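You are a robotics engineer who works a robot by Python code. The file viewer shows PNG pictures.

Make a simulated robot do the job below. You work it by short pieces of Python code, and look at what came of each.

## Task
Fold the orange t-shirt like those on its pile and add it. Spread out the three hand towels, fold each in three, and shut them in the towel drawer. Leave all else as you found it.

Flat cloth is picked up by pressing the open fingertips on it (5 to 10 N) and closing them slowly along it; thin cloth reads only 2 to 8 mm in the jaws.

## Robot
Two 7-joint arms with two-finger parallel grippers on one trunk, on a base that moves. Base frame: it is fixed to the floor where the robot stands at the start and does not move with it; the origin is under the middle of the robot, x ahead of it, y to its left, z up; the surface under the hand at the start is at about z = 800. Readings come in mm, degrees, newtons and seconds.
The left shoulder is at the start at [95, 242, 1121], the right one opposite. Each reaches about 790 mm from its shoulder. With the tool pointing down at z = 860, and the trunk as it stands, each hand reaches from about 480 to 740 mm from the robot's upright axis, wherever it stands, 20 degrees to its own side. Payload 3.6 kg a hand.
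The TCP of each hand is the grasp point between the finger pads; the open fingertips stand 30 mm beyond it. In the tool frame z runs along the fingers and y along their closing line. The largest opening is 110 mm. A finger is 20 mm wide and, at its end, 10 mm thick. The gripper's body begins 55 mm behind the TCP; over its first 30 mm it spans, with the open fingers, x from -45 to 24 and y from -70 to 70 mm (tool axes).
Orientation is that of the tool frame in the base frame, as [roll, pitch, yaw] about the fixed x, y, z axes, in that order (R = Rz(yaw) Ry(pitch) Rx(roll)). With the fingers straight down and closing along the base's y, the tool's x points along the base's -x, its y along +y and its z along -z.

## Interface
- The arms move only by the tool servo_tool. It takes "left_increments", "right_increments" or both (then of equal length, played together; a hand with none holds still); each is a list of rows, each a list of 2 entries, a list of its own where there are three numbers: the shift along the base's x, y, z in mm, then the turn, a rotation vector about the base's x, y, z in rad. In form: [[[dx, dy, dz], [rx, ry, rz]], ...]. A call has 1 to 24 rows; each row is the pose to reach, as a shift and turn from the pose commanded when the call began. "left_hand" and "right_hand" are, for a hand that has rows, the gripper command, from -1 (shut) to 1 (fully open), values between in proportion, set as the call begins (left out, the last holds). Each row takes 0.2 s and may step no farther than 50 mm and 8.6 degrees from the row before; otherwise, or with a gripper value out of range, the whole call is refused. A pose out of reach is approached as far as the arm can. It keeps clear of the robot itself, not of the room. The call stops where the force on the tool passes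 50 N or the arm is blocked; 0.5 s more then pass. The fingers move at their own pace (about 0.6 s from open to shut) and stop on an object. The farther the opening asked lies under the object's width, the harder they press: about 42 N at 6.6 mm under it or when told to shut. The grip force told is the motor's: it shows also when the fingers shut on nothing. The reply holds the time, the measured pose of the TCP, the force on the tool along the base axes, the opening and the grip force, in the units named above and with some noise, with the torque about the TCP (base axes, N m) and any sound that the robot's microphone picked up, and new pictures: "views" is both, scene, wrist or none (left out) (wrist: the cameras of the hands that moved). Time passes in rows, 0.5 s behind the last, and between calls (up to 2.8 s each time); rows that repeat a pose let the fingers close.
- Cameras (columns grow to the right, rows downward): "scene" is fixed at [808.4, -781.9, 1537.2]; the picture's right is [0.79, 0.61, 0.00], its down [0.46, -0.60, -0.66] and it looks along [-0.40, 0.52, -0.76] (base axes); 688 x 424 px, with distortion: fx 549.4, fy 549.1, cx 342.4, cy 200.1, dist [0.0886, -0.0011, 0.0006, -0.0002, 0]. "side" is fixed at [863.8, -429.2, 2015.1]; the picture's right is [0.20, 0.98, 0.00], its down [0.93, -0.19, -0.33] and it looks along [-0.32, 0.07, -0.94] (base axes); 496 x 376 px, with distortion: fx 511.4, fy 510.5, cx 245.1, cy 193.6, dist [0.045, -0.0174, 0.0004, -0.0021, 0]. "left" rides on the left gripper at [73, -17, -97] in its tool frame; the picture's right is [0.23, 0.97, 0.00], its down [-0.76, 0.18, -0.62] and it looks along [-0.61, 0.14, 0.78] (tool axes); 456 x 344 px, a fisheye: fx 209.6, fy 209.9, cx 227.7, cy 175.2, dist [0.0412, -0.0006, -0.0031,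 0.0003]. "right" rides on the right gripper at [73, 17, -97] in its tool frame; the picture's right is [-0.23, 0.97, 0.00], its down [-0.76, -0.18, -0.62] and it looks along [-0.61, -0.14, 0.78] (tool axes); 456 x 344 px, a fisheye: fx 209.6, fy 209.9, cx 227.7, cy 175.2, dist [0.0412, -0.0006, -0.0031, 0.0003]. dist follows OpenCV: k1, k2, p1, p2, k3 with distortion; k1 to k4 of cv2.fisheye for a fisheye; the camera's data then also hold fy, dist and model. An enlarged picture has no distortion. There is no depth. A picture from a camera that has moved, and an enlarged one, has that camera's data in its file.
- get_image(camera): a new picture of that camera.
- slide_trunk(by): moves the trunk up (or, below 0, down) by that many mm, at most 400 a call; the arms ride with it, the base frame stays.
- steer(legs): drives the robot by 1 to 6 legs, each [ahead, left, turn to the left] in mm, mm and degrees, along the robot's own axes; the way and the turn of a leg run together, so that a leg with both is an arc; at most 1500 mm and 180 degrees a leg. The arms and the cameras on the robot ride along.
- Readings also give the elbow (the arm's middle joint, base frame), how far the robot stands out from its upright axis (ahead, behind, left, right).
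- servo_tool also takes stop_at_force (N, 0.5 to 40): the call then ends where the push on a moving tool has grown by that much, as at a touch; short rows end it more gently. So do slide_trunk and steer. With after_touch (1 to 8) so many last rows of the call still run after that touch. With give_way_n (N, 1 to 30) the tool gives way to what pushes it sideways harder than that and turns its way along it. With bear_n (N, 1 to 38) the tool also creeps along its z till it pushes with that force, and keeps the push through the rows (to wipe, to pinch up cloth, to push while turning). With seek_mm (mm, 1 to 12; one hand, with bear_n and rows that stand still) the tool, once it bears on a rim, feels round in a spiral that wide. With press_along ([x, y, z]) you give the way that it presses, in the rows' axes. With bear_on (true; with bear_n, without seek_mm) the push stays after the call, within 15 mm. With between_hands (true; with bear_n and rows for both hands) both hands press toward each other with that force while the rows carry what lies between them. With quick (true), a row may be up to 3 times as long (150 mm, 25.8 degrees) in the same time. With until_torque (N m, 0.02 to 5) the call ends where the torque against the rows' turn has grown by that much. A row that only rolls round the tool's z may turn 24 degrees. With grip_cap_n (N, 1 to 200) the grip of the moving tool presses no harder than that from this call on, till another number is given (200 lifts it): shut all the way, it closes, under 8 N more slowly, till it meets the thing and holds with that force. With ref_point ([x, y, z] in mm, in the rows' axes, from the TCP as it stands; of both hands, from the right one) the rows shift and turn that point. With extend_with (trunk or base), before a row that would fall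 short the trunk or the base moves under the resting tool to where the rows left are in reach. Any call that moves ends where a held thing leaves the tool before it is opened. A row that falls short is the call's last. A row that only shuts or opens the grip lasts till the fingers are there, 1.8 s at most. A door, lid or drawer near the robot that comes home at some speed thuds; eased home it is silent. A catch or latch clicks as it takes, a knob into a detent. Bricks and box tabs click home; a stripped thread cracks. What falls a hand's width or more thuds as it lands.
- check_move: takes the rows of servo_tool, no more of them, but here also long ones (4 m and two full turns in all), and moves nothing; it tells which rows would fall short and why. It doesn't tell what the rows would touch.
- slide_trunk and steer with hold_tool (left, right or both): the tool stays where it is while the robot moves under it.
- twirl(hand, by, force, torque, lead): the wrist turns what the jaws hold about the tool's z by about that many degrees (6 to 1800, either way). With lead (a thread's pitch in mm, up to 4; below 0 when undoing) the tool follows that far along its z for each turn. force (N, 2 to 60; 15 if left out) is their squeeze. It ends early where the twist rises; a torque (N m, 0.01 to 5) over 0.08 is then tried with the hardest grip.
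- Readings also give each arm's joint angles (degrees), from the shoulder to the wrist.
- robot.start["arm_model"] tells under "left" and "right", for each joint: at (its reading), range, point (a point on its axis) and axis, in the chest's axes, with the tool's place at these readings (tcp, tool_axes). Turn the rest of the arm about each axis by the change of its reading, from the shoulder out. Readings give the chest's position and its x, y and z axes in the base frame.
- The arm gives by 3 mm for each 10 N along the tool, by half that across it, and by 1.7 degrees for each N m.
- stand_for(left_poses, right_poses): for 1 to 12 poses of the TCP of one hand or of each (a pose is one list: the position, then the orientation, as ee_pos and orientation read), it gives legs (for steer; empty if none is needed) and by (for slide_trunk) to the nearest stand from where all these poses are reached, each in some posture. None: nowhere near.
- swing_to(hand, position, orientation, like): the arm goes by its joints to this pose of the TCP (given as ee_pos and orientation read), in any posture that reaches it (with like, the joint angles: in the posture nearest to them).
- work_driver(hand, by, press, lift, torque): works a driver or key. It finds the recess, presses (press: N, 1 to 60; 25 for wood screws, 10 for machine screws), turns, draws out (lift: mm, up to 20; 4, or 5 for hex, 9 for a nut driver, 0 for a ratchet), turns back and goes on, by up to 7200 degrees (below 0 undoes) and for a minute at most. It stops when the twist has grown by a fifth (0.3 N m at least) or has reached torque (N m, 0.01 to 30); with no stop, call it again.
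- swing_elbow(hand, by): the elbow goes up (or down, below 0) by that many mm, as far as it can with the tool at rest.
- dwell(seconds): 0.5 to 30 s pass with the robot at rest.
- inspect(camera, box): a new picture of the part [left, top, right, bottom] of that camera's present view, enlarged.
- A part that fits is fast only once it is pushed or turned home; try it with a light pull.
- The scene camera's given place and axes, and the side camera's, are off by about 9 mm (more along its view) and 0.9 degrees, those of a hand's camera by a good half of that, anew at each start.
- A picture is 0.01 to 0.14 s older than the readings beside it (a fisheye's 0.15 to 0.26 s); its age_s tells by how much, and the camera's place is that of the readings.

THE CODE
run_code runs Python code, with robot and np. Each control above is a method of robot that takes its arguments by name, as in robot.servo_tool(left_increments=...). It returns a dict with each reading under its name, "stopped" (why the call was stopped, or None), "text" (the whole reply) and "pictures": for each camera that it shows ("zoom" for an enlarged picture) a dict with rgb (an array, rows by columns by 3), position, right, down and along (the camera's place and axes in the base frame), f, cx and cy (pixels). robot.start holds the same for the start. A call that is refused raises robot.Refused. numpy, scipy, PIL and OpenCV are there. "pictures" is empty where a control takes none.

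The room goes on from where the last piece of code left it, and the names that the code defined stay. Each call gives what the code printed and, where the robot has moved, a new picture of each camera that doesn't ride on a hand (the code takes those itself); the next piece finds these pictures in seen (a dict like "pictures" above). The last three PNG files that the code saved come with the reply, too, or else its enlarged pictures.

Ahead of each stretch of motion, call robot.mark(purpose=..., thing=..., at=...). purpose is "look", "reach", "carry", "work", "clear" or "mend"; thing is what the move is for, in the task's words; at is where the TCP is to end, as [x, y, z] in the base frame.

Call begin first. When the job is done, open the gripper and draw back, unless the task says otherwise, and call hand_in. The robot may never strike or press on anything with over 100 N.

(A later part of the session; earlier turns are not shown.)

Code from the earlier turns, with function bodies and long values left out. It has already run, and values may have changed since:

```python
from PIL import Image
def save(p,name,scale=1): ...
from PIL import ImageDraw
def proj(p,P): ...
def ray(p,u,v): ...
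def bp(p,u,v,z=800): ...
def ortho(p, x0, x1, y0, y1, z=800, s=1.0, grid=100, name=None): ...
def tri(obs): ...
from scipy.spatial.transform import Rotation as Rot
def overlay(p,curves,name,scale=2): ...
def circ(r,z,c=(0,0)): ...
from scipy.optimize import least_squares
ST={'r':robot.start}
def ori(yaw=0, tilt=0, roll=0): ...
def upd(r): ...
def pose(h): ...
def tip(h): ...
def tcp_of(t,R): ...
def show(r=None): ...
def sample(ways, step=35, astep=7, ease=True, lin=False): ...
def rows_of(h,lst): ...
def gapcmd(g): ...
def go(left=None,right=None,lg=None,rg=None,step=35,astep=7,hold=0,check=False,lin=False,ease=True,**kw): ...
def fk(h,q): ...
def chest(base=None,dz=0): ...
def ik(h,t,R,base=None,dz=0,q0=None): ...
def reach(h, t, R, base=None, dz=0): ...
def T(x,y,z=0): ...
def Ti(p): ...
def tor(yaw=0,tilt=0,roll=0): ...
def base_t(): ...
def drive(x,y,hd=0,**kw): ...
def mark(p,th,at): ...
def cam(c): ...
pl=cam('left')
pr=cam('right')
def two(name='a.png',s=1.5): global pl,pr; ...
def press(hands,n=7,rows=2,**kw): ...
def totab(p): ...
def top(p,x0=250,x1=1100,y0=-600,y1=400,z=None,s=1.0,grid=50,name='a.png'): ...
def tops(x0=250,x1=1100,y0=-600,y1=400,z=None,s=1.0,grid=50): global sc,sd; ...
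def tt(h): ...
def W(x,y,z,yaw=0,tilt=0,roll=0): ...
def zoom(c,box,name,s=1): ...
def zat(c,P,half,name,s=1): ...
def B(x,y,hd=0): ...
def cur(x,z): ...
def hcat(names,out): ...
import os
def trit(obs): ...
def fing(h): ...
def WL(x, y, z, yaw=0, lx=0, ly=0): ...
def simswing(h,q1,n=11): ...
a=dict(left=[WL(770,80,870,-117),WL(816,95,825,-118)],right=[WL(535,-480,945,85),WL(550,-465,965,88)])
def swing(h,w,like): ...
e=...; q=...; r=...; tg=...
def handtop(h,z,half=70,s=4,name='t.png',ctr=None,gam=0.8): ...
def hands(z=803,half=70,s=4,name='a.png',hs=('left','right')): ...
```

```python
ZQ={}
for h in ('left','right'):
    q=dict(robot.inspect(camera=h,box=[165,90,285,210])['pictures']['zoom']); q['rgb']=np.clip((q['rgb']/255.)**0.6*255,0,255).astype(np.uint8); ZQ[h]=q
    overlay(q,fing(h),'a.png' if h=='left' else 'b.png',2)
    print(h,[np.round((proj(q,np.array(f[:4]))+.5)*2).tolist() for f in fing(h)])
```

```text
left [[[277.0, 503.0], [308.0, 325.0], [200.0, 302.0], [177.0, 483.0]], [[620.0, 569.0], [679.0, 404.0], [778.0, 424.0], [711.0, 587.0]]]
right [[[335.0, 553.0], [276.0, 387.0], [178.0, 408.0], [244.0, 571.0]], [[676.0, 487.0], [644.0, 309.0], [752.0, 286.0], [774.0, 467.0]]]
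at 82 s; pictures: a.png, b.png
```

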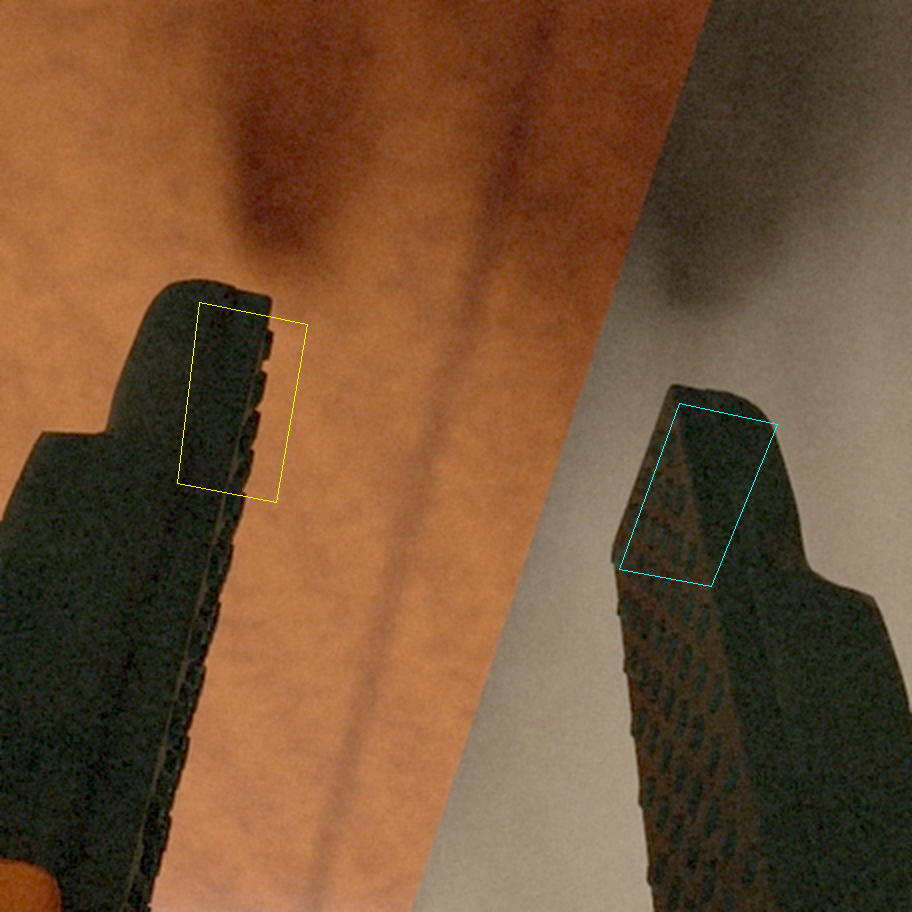

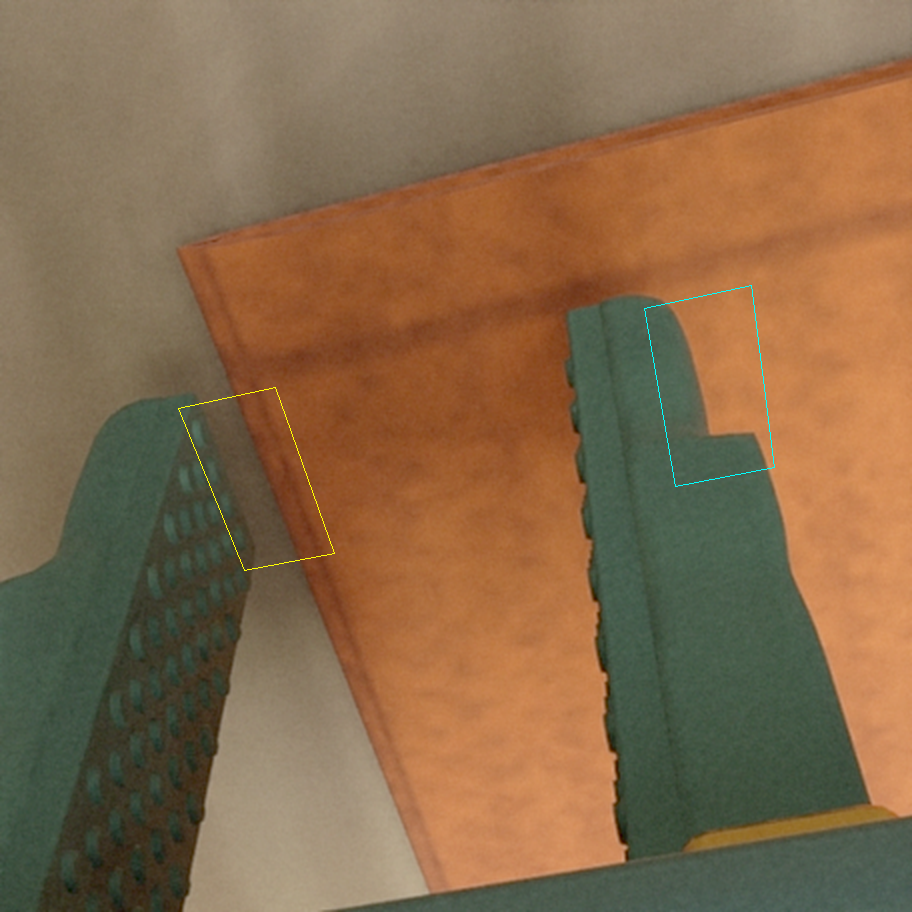

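```python
CAL={}
def corr(p,c):
    if c not in CAL or p.get('cal'): return p
    x=CAL[c]; q=dict(p); M=np.array([p['right'],p['down'],p['along']],float).T
    q['position']=np.array(p['position'],float)+M@x[:3]; M2=M@Rot.from_rotvec(x[3:]).as_matrix()
    q['right'],q['down'],q['along']=M2.T; q['cal']=True; return q
obs={'left':[((0,1),(271,297)),((1,1),(671,385)),((1,0),(612,555))],'right':[((0,1),(199,396)),((0,0),(255,560)),((1,1),(567,311))]}
for h in obs:
    F=fing(h)
    def f(x):
        CAL[h]=x; q=corr(ZQ[h],h)
        return np.r_[np.concatenate([((proj(q,F[i][j])+.5)*2-uv)/8 for (i,j),uv in obs[h]]),x[:3]/3,np.degrees(x[3:])/0.3]
    s=least_squares(f,np.zeros(6),x_scale=[1,1,1,.01,.01,.01]); CAL[h]=s.x; print(h,s.x[:3].round(1),np.degrees(s.x[3:]).round(2),s.fun.round(1))
def cam(c): return corr(robot.get_image(camera=c)['pictures'][c],c)
def insp(c,box): return corr(robot.inspect(camera=c,box=[int(b) for b in box])['pictures']['zoom'],c)
def zoom(c,box,name,s=1):
    z=insp(c,box); save(z,name,s); return z
def gamma(q,g):
    q=dict(q); q['rgb']=np.clip((q['rgb']/255.)**g*255,0,255).astype(np.uint8); return q
def handtop(h,z,half=70,s=4,name='t.png',ctr=None,gam=0.8,px=90):
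    p=cam(h); c=tt(h) if ctr is None else ctr
    uv=proj(p,T(c[0],c[1],z)); u,v=np.clip(uv[0],px,456-px),np.clip(uv[1],px,344-px)
    q=gamma(insp(h,[u-px,v-px,u+px,v+px]),gam)
    x0,y0=int(c[0]-half),int(c[1]-half); x1,y1=x0+2*half,y0+2*half
    top(q,x0,x1,y0,y1,z=z,s=s,grid=20,name=name)
    I=Image.open(name); d=ImageDraw.Draw(I)
    for f in fing(h):
        d.line([((y1-Ti(P)[1])*s,(x1-Ti(P)[0])*s) for P in f],fill='white')
    I.save(name); return q
hands(802)
```

```text
left [1.8 1.1 4.4] [-0.04  0.02  0.02] [ 1.3  0.4 -0.6 -0.3 -0.7 -0.   0.6  0.4  1.5 -0.1  0.1  0.1]
right [ 6.9 -0.7  1.2] [0.02 0.19 0.03] [-0.2 -0.4  1.  -0.  -0.1  0.4  2.3 -0.2  0.4  0.1  0.6  0.1]
at 82 s; pictures: a.png
```

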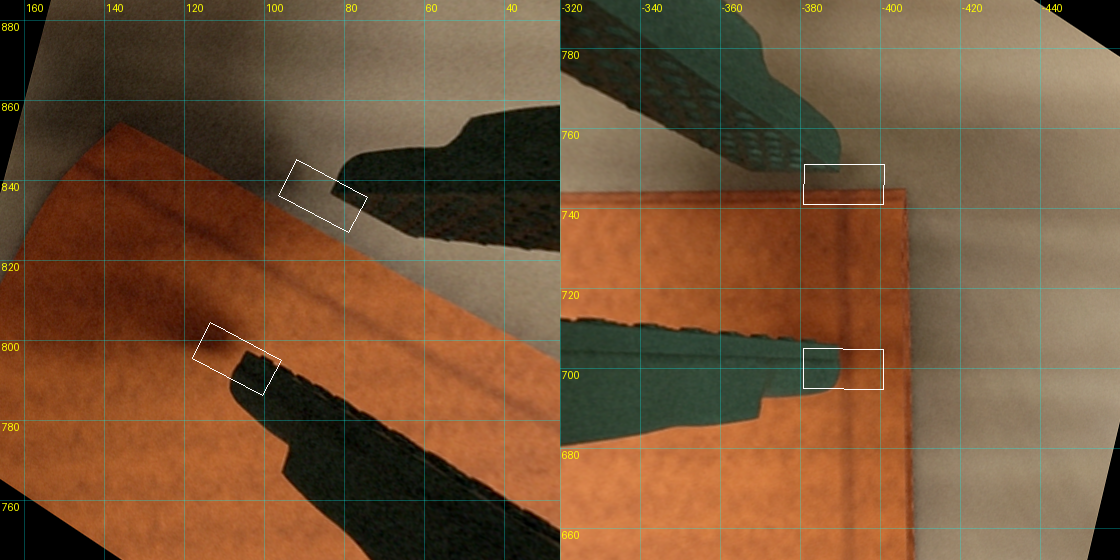

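```python
def pinch(hs,n=7,r1=6,r2=5):
    r=press(hs,n,rows=r1,press_along=[0,0,-1])
    k=0
    while min(r[h+'_wrist_force'][2] for h in hs)<n*0.6 and k<3:
        r=press(hs,n,rows=4,press_along=[0,0,-1]); k+=1
    print('pressed',[(h,tt(h).round(1),r[h+'_wrist_force']) for h in hs])
    r=press(hs,n,rows=r2,press_along=[0,0,-1],grip_cap_n=45,**{h+'_hand':-1 for h in hs})
    print('gap',[(h,r[h+'_finger_gap'],r[h+'_finger_force']) for h in hs]); return r
go(left=[WL(808,99,807,-118)],right=[WL(720,-389,809,90)],step=15)
pinch(['left','right']); show(); two(); tops(x1=900)
```

```text
pressed [('left', array([807.8,  99.2, 798.2]), [-1.3, 0.6, 7.0]), ('right', array([ 719.9, -389.4,  803.4]), [0.0, 0.1, 7.8])]
gap [('left', 3.5, 34.0), ('right', 3.9, 42.2)]
t 86.5 stopped None base [109.0, -149.8, -12.7] chest [178.4, -167.8, 1127.8]
  left tip [811.5  64.3 798.2] ori [179.6, -0.1, 59.5] F [0.1, -1.0, 6.8] gap 3.5 34.0 q [81, 34, -66, 49, 103, -106, -63] elb [537, 158, 1038]
  right tip [ 701.7 -419.7  804.1] ori [-179.9, -0.2, -92.1] F [-1.1, -0.3, 5.4] gap 3.9 42.2 q [94, 13, -97, 52, 118, -94, -33] elb [435, -518, 1080]
at 87 s; pictures: scene, side, a.png, b.png, c.png
```

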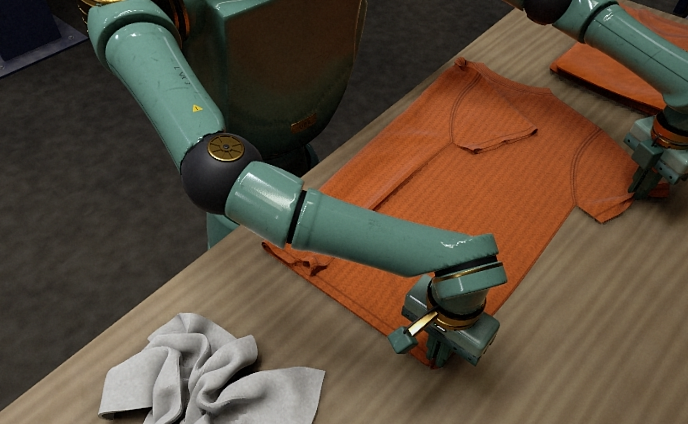

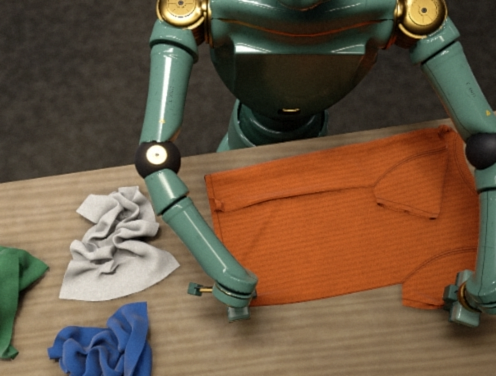

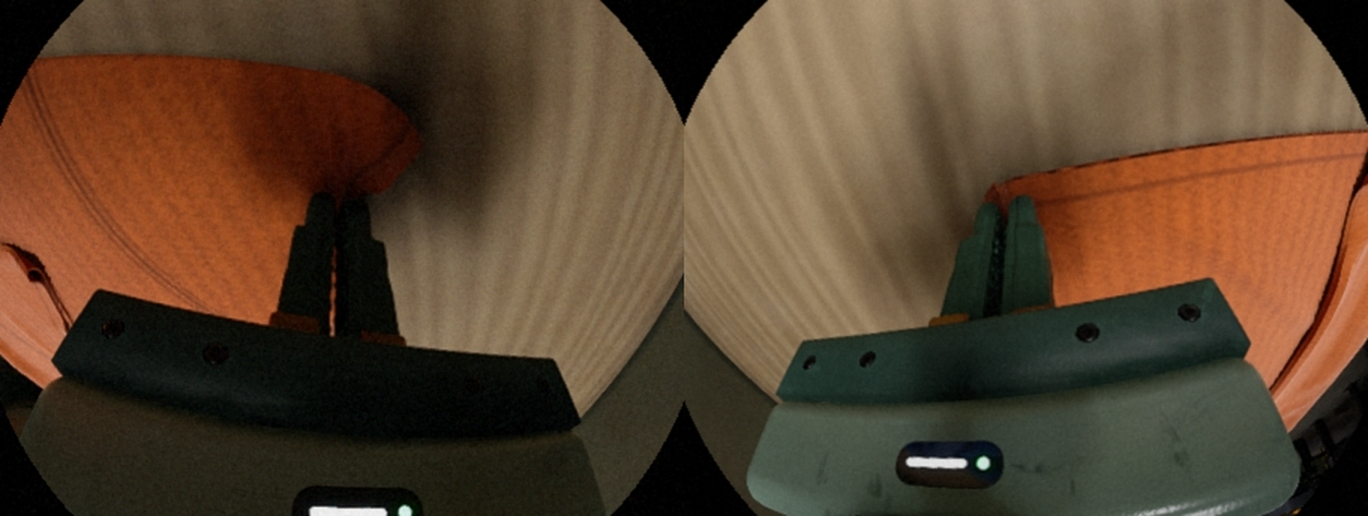

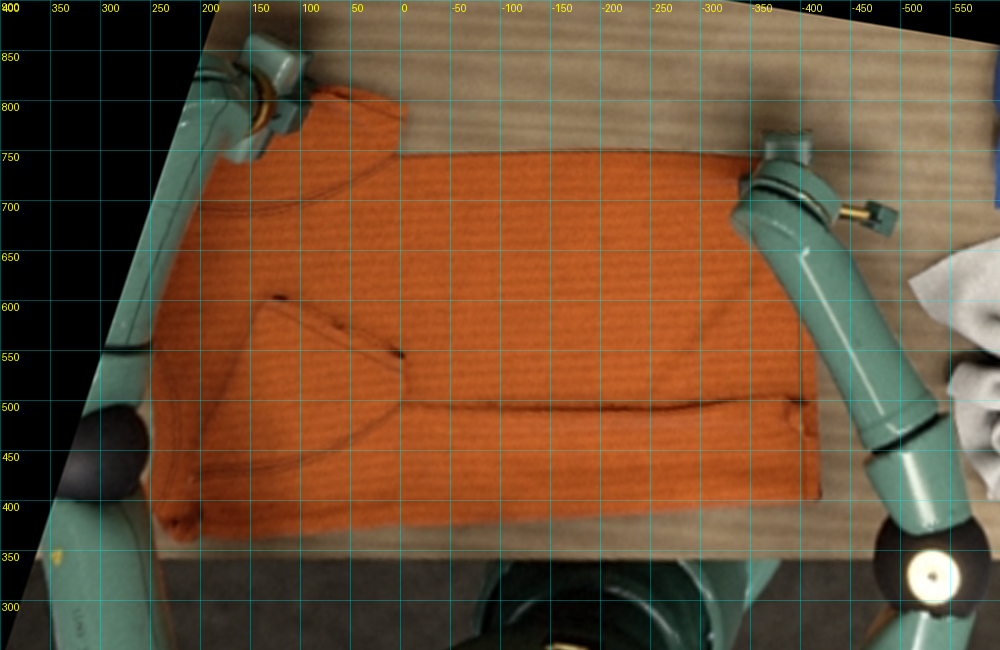

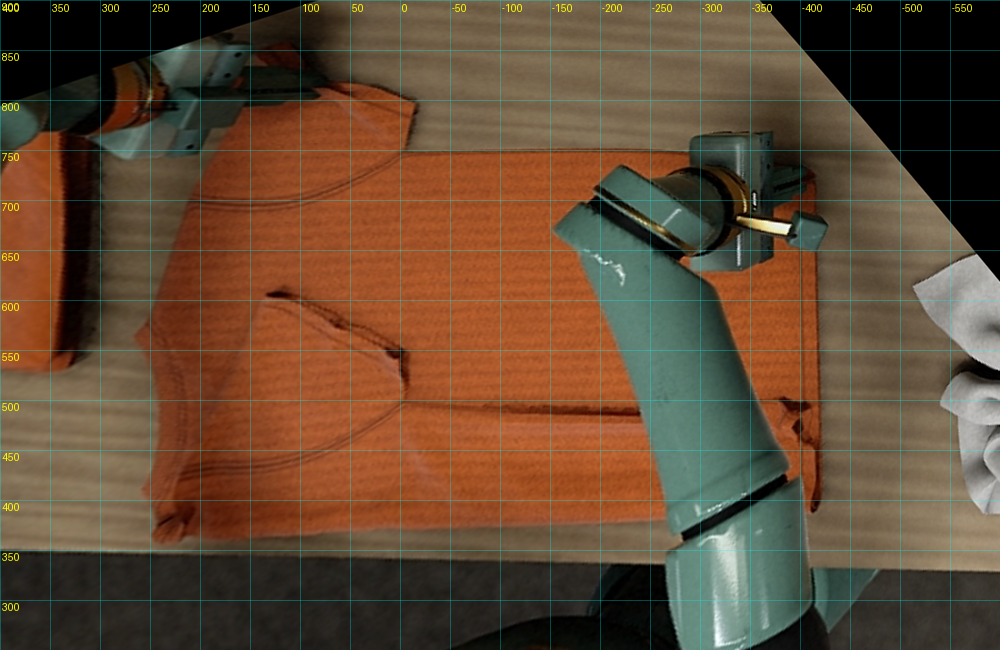

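```python
mark('work','orange t-shirt',T(650,92,965))
a=dict(left=[WL(790,98,860,-112),WL(735,95,915,-102,5),WL(650,92,935,-90,12)],right=[WL(713,-389,825,90),WL(697,-390,843,90,5),WL(670,-391,851,90,12)])
r=go(**a,check=True)
if 'every row' in r['text']:
    go(**a,step=28,grip_cap_n=200); drive(25,-160,0,hold_tool='both'); show(); tops(x1=900); two()
```

```text
8 rows: every row is in reach
drive -> [  22.2 -162.8    0.2] None
t 91.9 stopped None base [15.2, -163.6, -2.2] chest [89.6, -166.0, 1126.3]
  left tip [651.8  64.3 930.7] ori [168.2, -0.1, 87.8] F [-0.4, -0.4, -0.2] gap 3.5 33.9 q [91, 39, -69, 83, 110, -116, -11] elb [383, 239, 1085]
  right tip [ 652.1 -419.3  847.4] ori [-168.0, 0.2, -92.2] F [-0.8, -0.3, -0.1] gap 3.9 42.0 q [100, 34, -97, 75, 107, -85, -23] elb [365, -572, 1108]
at 92 s; pictures: scene, side, b.png, c.png, a.png
```

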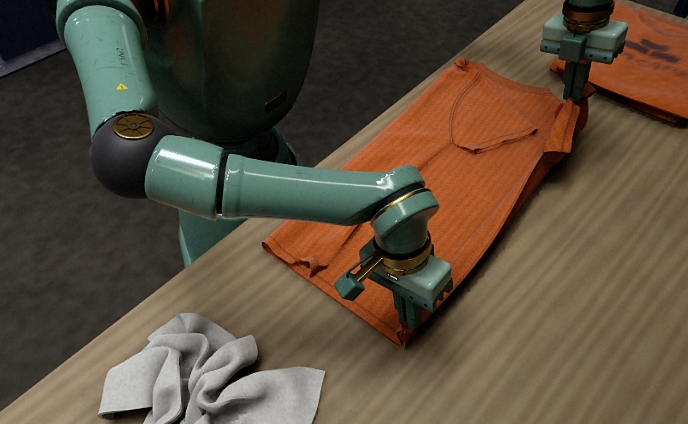

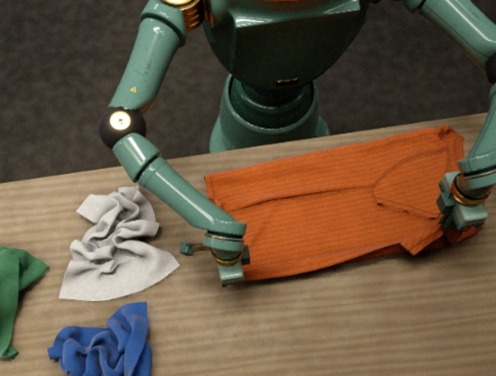

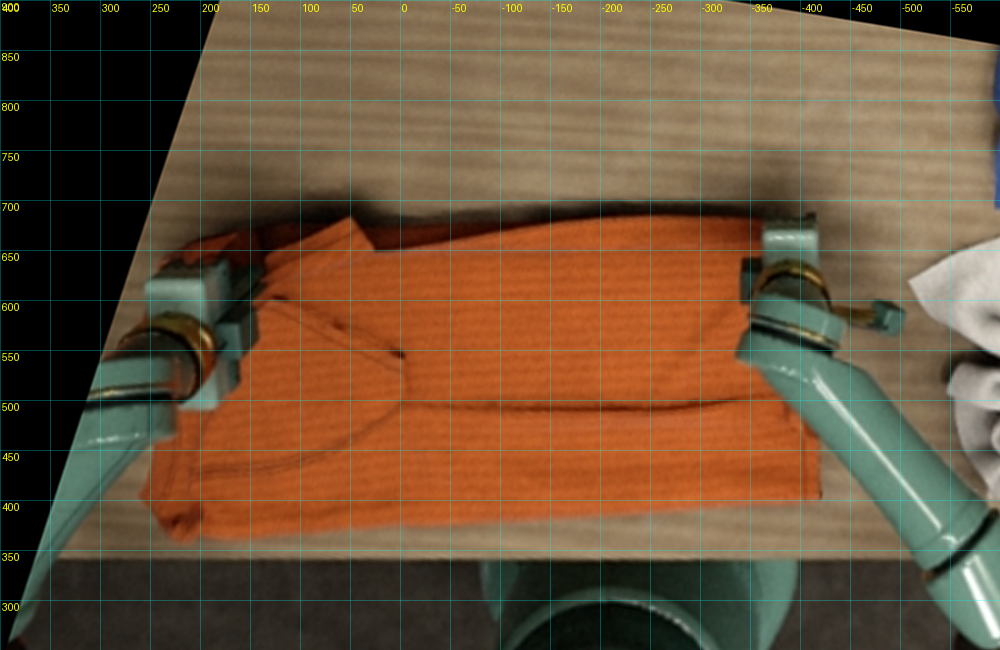

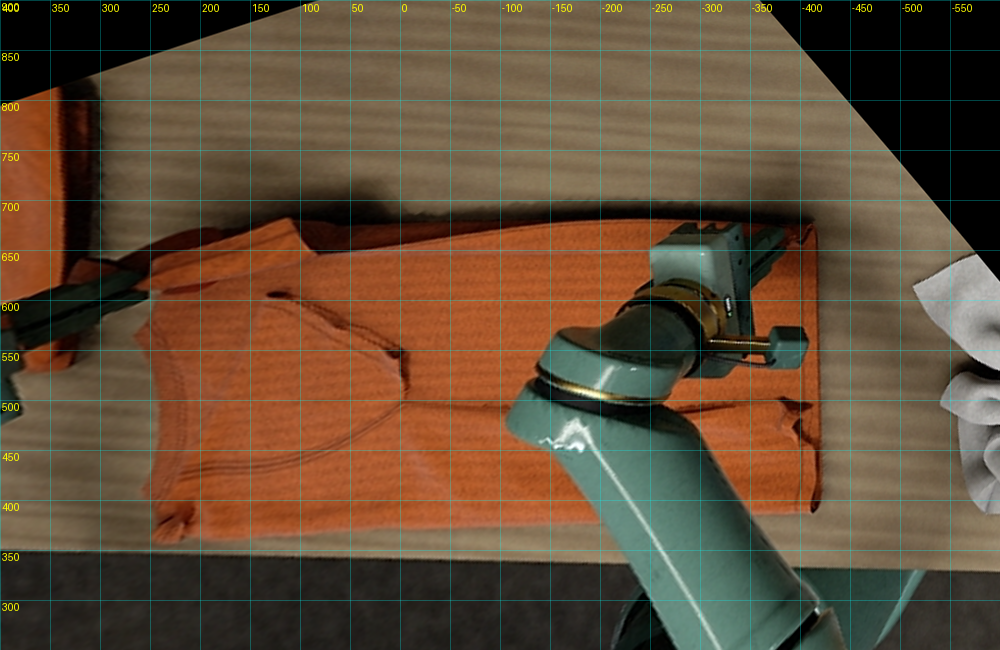

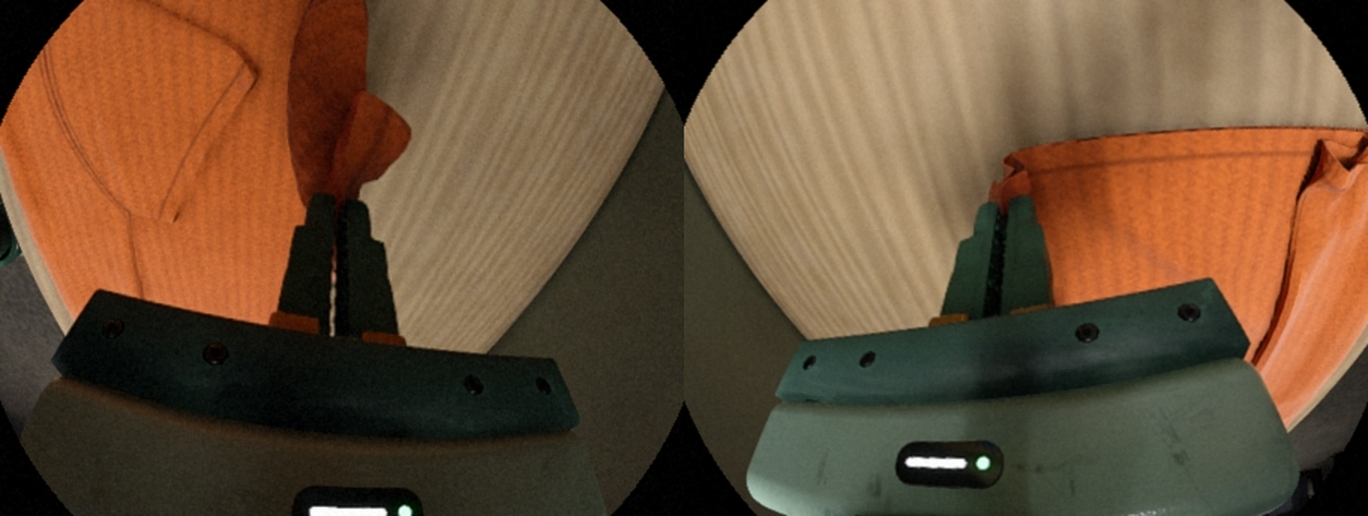

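```python
mark('work','orange t-shirt',T(500,86,880))
a=dict(left=[WL(575,89,908,-78,25),WL(518,87,862,-66,36)],right=[WL(650,-391,840,90,25),WL(634,-391,830,90,38)])
r=go(**a,check=True)
if 'every row' in r['text']:
    go(**a,step=25); show(); tops(x1=900); two()
```

```text
6 rows: every row is in reach
t 94.2 stopped None base [15.3, -163.6, -2.2] chest [89.8, -166.0, 1126.3]
  left tip [521.1  64.2 862. ] ori [146.4, 13.7, 107.2] F [0.0, 0.1, 0.2] gap 3.5 33.8 q [68, 63, -71, 135, 66, -95, 34] elb [273, 334, 1039]
  right tip [ 616.9 -417.2  830.1] ori [-141.9, 0.0, -92.2] F [-0.2, -1.9, 0.3] gap 3.7 41.5 q [92, 49, -100, 108, 60, -72, 5] elb [311, -634, 1079]
at 95 s; pictures: scene, side, b.png, c.png, a.png
```

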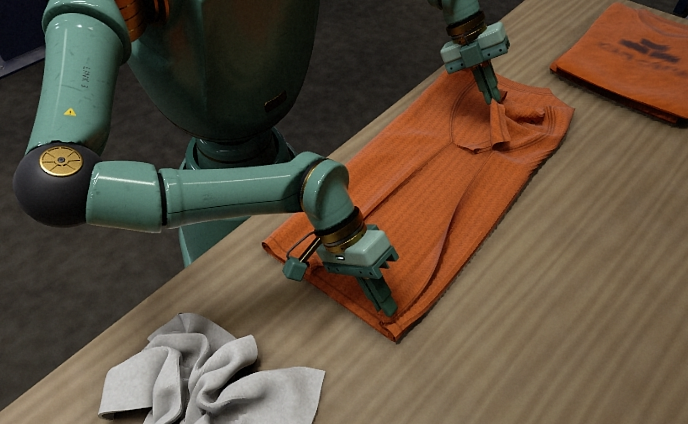

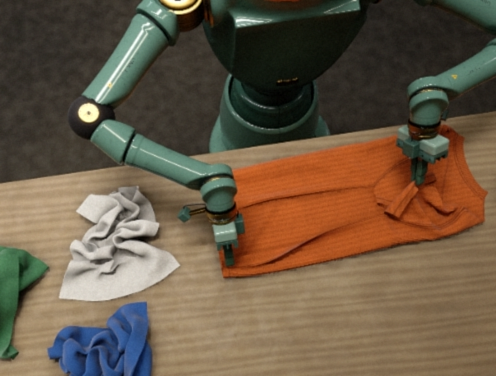

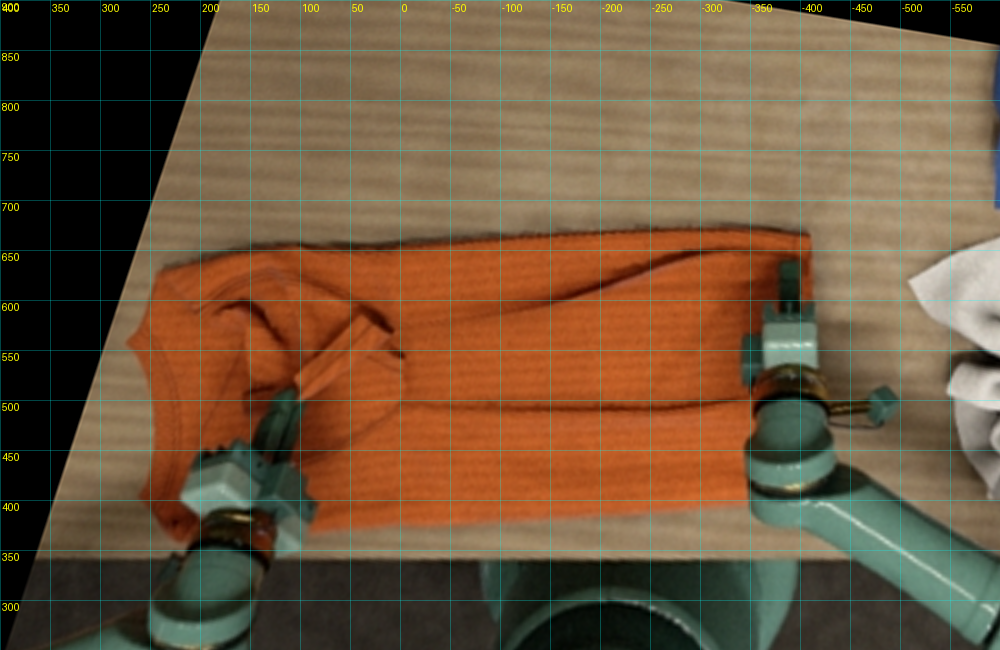

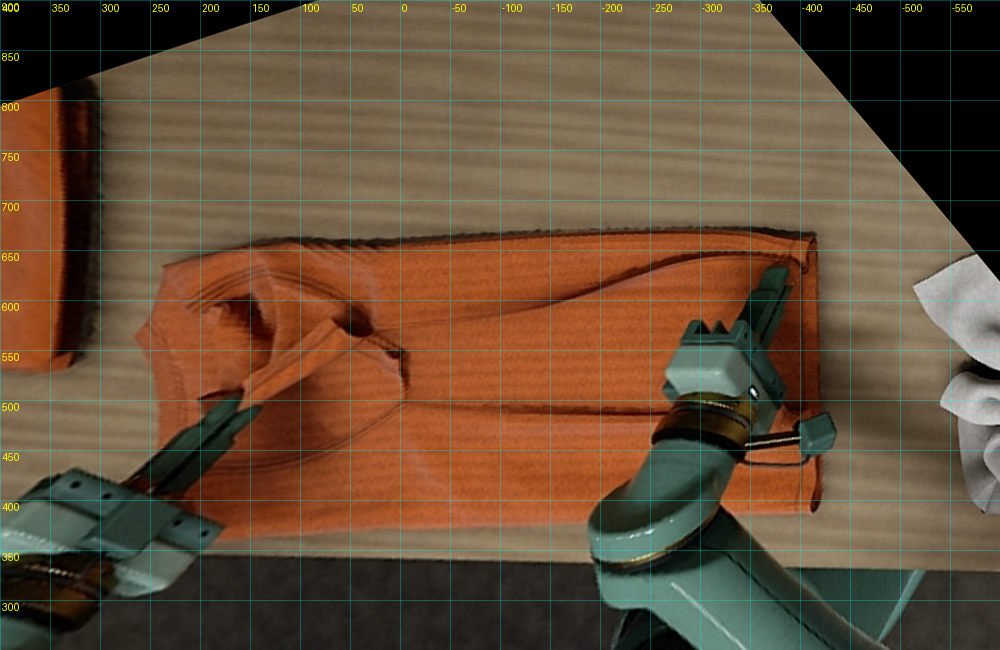

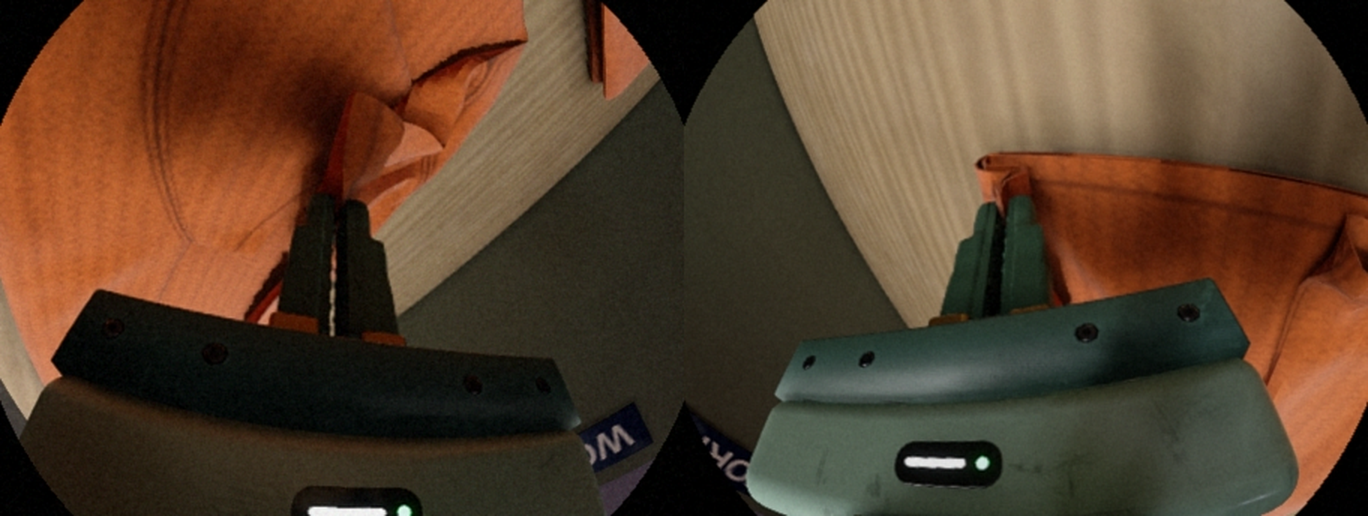

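```python
go(left=[WL(503,90,842,-63,38),WL(494,92,828,-62,38)],right=[WL(628,-391,826,90,39),WL(624,-391,823,90,40)],step=15)
mark('clear','orange t-shirt',T(470,92,880))
go(left=[WL(492,92,829,-62,38),WL(468,92,850,-62,28)],right=[WL(622,-391,824,90,40),WL(600,-391,846,90,28)],step=8,lg=24,rg=24); show(); two()
zb=zat('scene',T(560,110,810),55,'b.png',1.4); za=zat('scene',T(620,-290,810),65,'c.png',1.4)
```

```text
t 97.6 stopped None base [15.3, -163.6, -2.2] chest [89.6, -165.7, 1127.3]
  left tip [471.5  72.9 850.2] ori [155.1, 12.6, 112.8] F [-0.6, 0.0, -0.1] gap 24.4 0.0 q [67, 67, -71, 140, 76, -99, 40] elb [258, 345, 1046]
  right tip [ 582.6 -415.3  846.9] ori [-152.1, -0.1, -92.4] F [-0.4, -1.2, -0.2] gap 23.7 0.1 q [98, 50, -101, 111, 78, -79, 2] elb [311, -638, 1104]
at 98 s; pictures: scene, side, a.png, b.png, c.png
```

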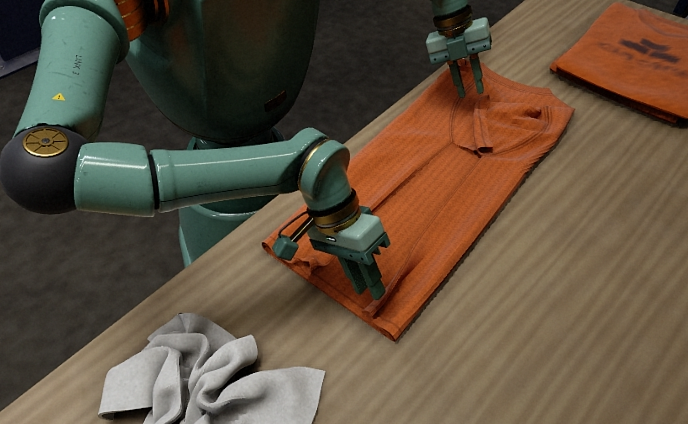

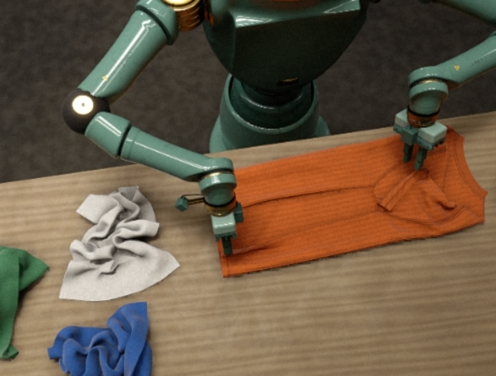

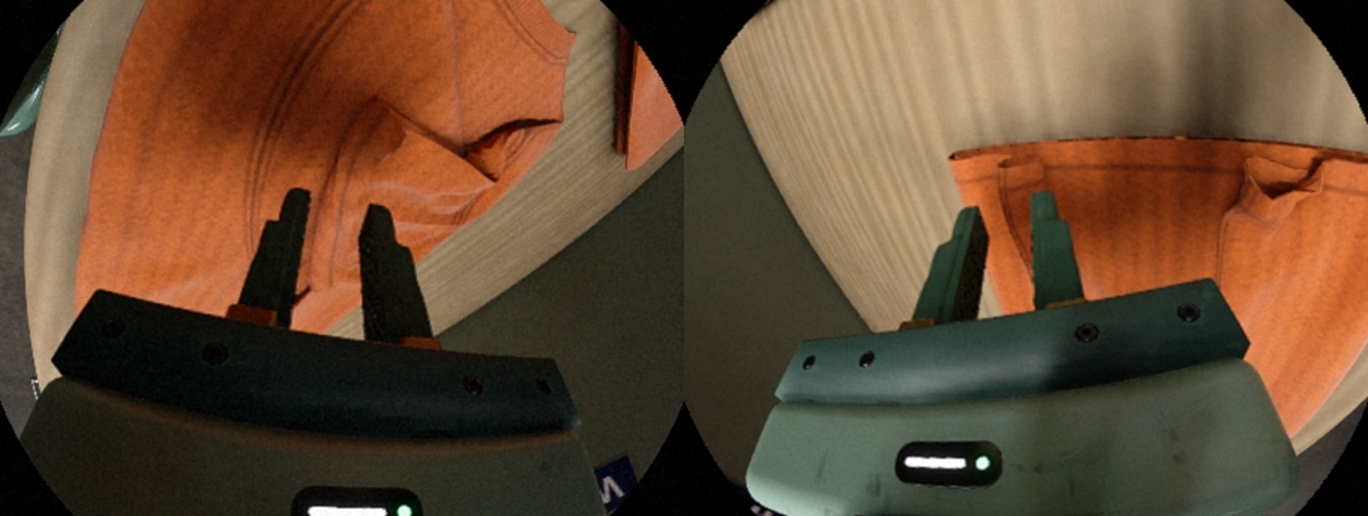

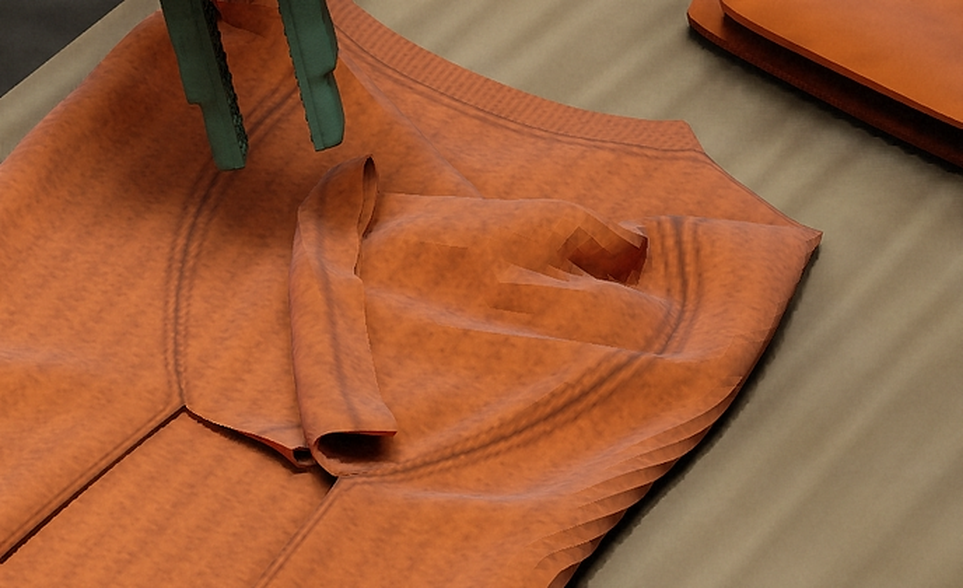

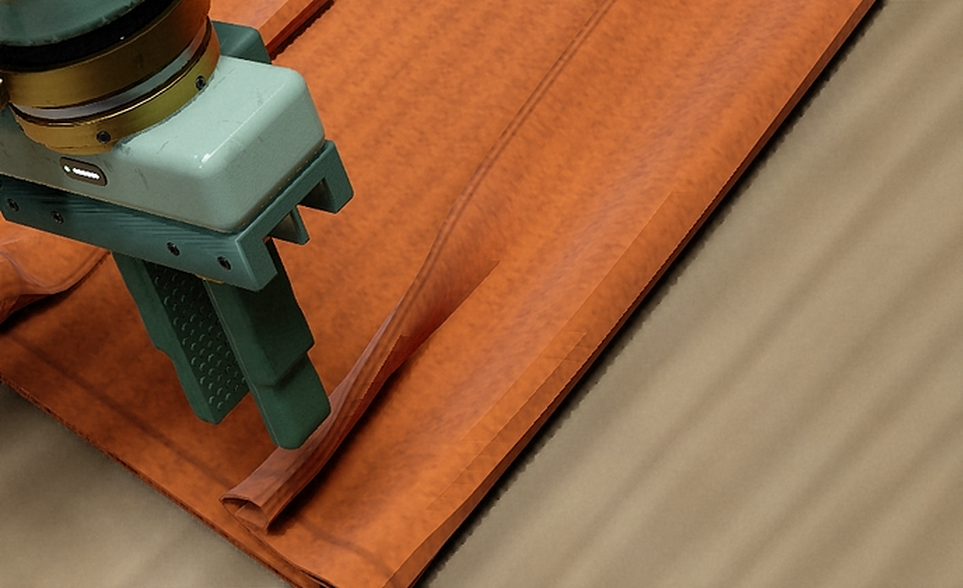

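```python
print(trit([(zb,372/1.4,157/1.4),(pl,377/1.5,97/1.5)]), trit([(za,222/1.4,499/1.4),(pr,(1040-684)/1.5,162/1.5)]),trit([(za,268/1.4,527/1.4),(pr,(1000-684)/1.5,162/1.5)]))
pl0=pl
mark('mend','orange t-shirt',T(492,130,880))
a=dict(left=[WL(480,112,853,-62,14),WL(492,131,848,-62,0)],right=[WL(625,-380,846,135,12),WL(648,-368,832,180,0)])
r=go(**a,check=True)
if 'every row' in r['text']:
    go(**a,step=25,astep=8,lg=40,rg=40); show(); two()
    zl=gamma(insp('left',[150,60,300,210]),0.7); overlay(zl,fing('left'),'b.png',1.5)
    hands(818,name='c.png')
```

```text
(array([480.1, 145.9, 809. ]), [8.3, 8.3]) (array([ 597.7, -407. ,  810. ]), [4.2, 4.2]) (array([ 617.9, -409.7,  816.9]), [3.3, 3.3])
15 rows: every row is in reach
t 100.7 stopped None base [15.3, -163.6, -2.2] chest [90.0, -166.0, 1125.9]
  left tip [497.3 109.4 847.6] ori [179.9, 0.1, 115.6] F [-0.4, -0.4, -0.1] gap 40.5 0.1 q [79, 60, -72, 112, 116, -113, 26] elb [301, 323, 1060]
  right tip [ 631.8 -395.9  831.6] ori [-179.9, 0.1, -2.5] F [-0.4, -0.2, 0.6] gap 39.8 0.1 q [97, 28, -94, 65, 119, -98, -112] elb [382, -538, 1093]
at 101 s; pictures: scene, side, a.png, b.png, c.png
```

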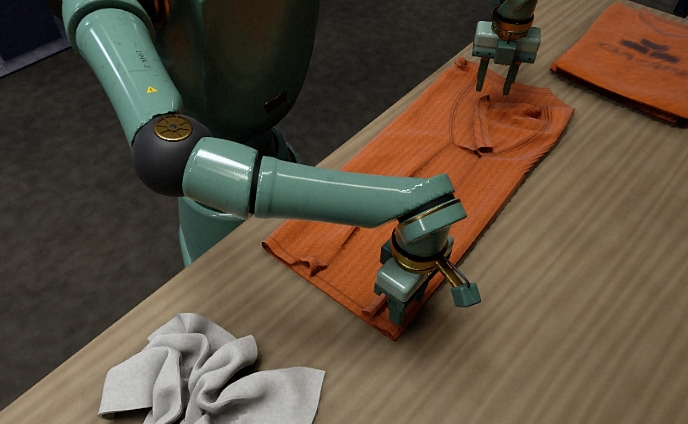

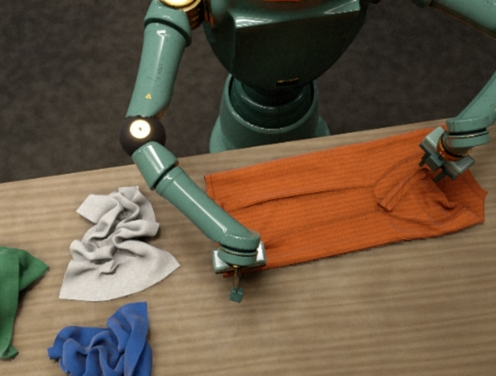

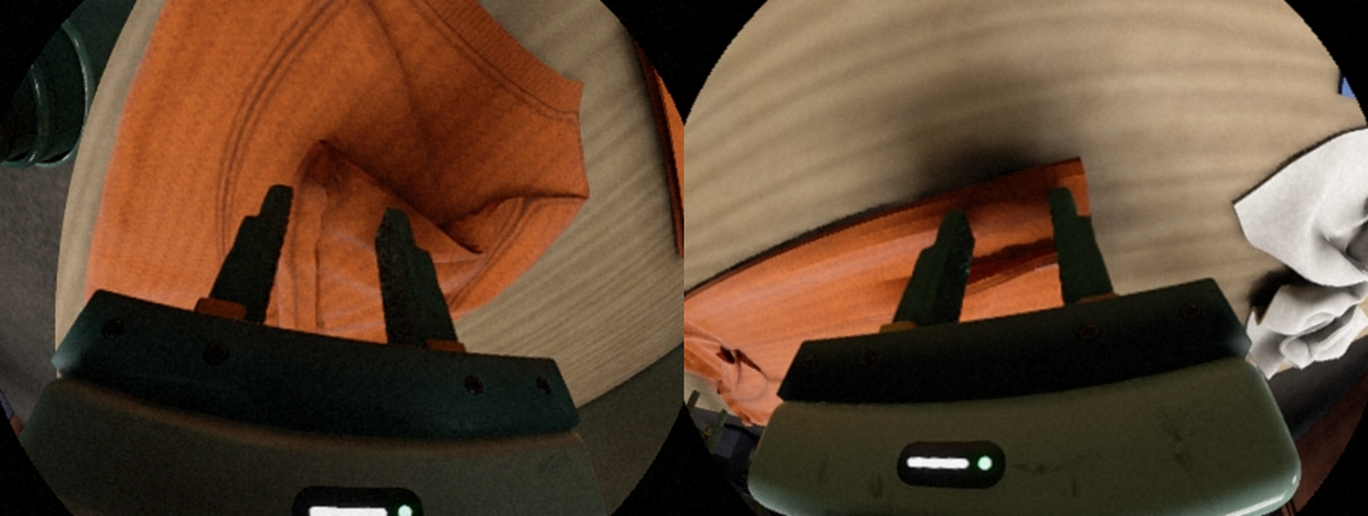

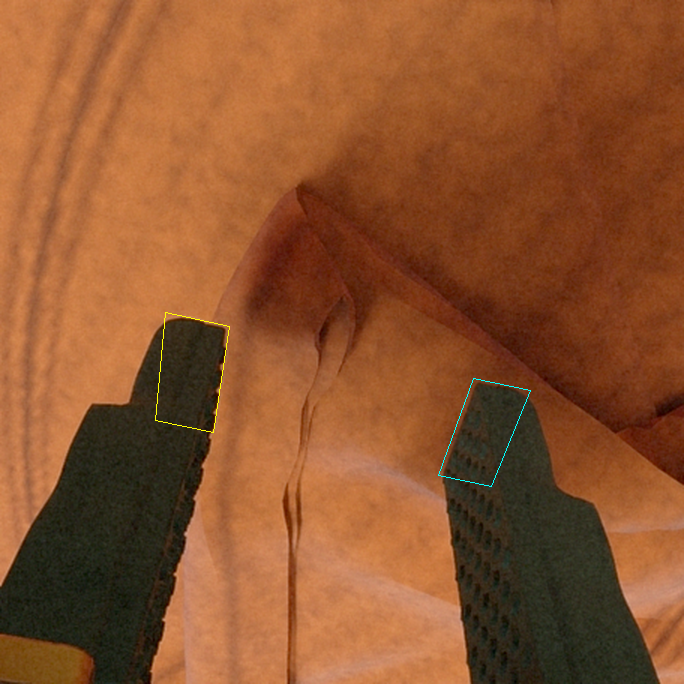

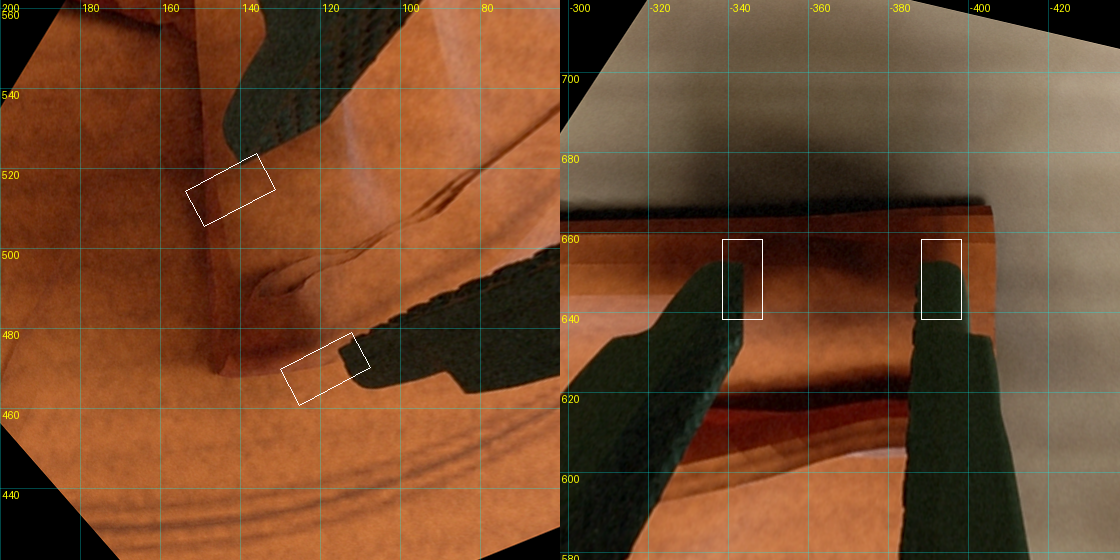

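```python
go(left=[WL(483,135,818,-62,0)],right=[WL(637,-368,815,180,0)],step=12)
go(left=[WL(483,135,818,-62,0)]*3,right=[WL(610,-368,814,180,0),WL(578,-368,814,180,0),WL(575,-370,835,180,0)],step=12,lg=0); show()
mark('mend','orange t-shirt',T(440,120,855))
if ST['r']['left_finger_gap']>1.2:
    go(left=[WL(470,131,838,-64,5),WL(440,122,828,-68,15)],step=14)
two(); zb=zat('scene',T(540,110,810),55,'b.png',1.4); za=zat('scene',T(580,-320,810),65,'c.png',1.4)
```

```text
t 103.8 stopped None base [15.3, -163.6, -2.2] chest [90.0, -166.0, 1125.8]
  left tip [488.4 114.6 817.8] ori [-180.0, 0.1, 115.6] F [-0.5, -0.1, 0.1] gap 2.1 42.0 q [74, 61, -72, 113, 110, -108, 23] elb [291, 326, 1048]
  right tip [ 557.9 -393.9  835.7] ori [179.9, -0.2, -2.5] F [-0.4, -0.1, 0.1] gap 39.8 0.0 q [98, 39, -96, 91, 116, -98, -98] elb [351, -593, 1101]
at 106 s; pictures: scene, side, a.png, b.png, c.png
```

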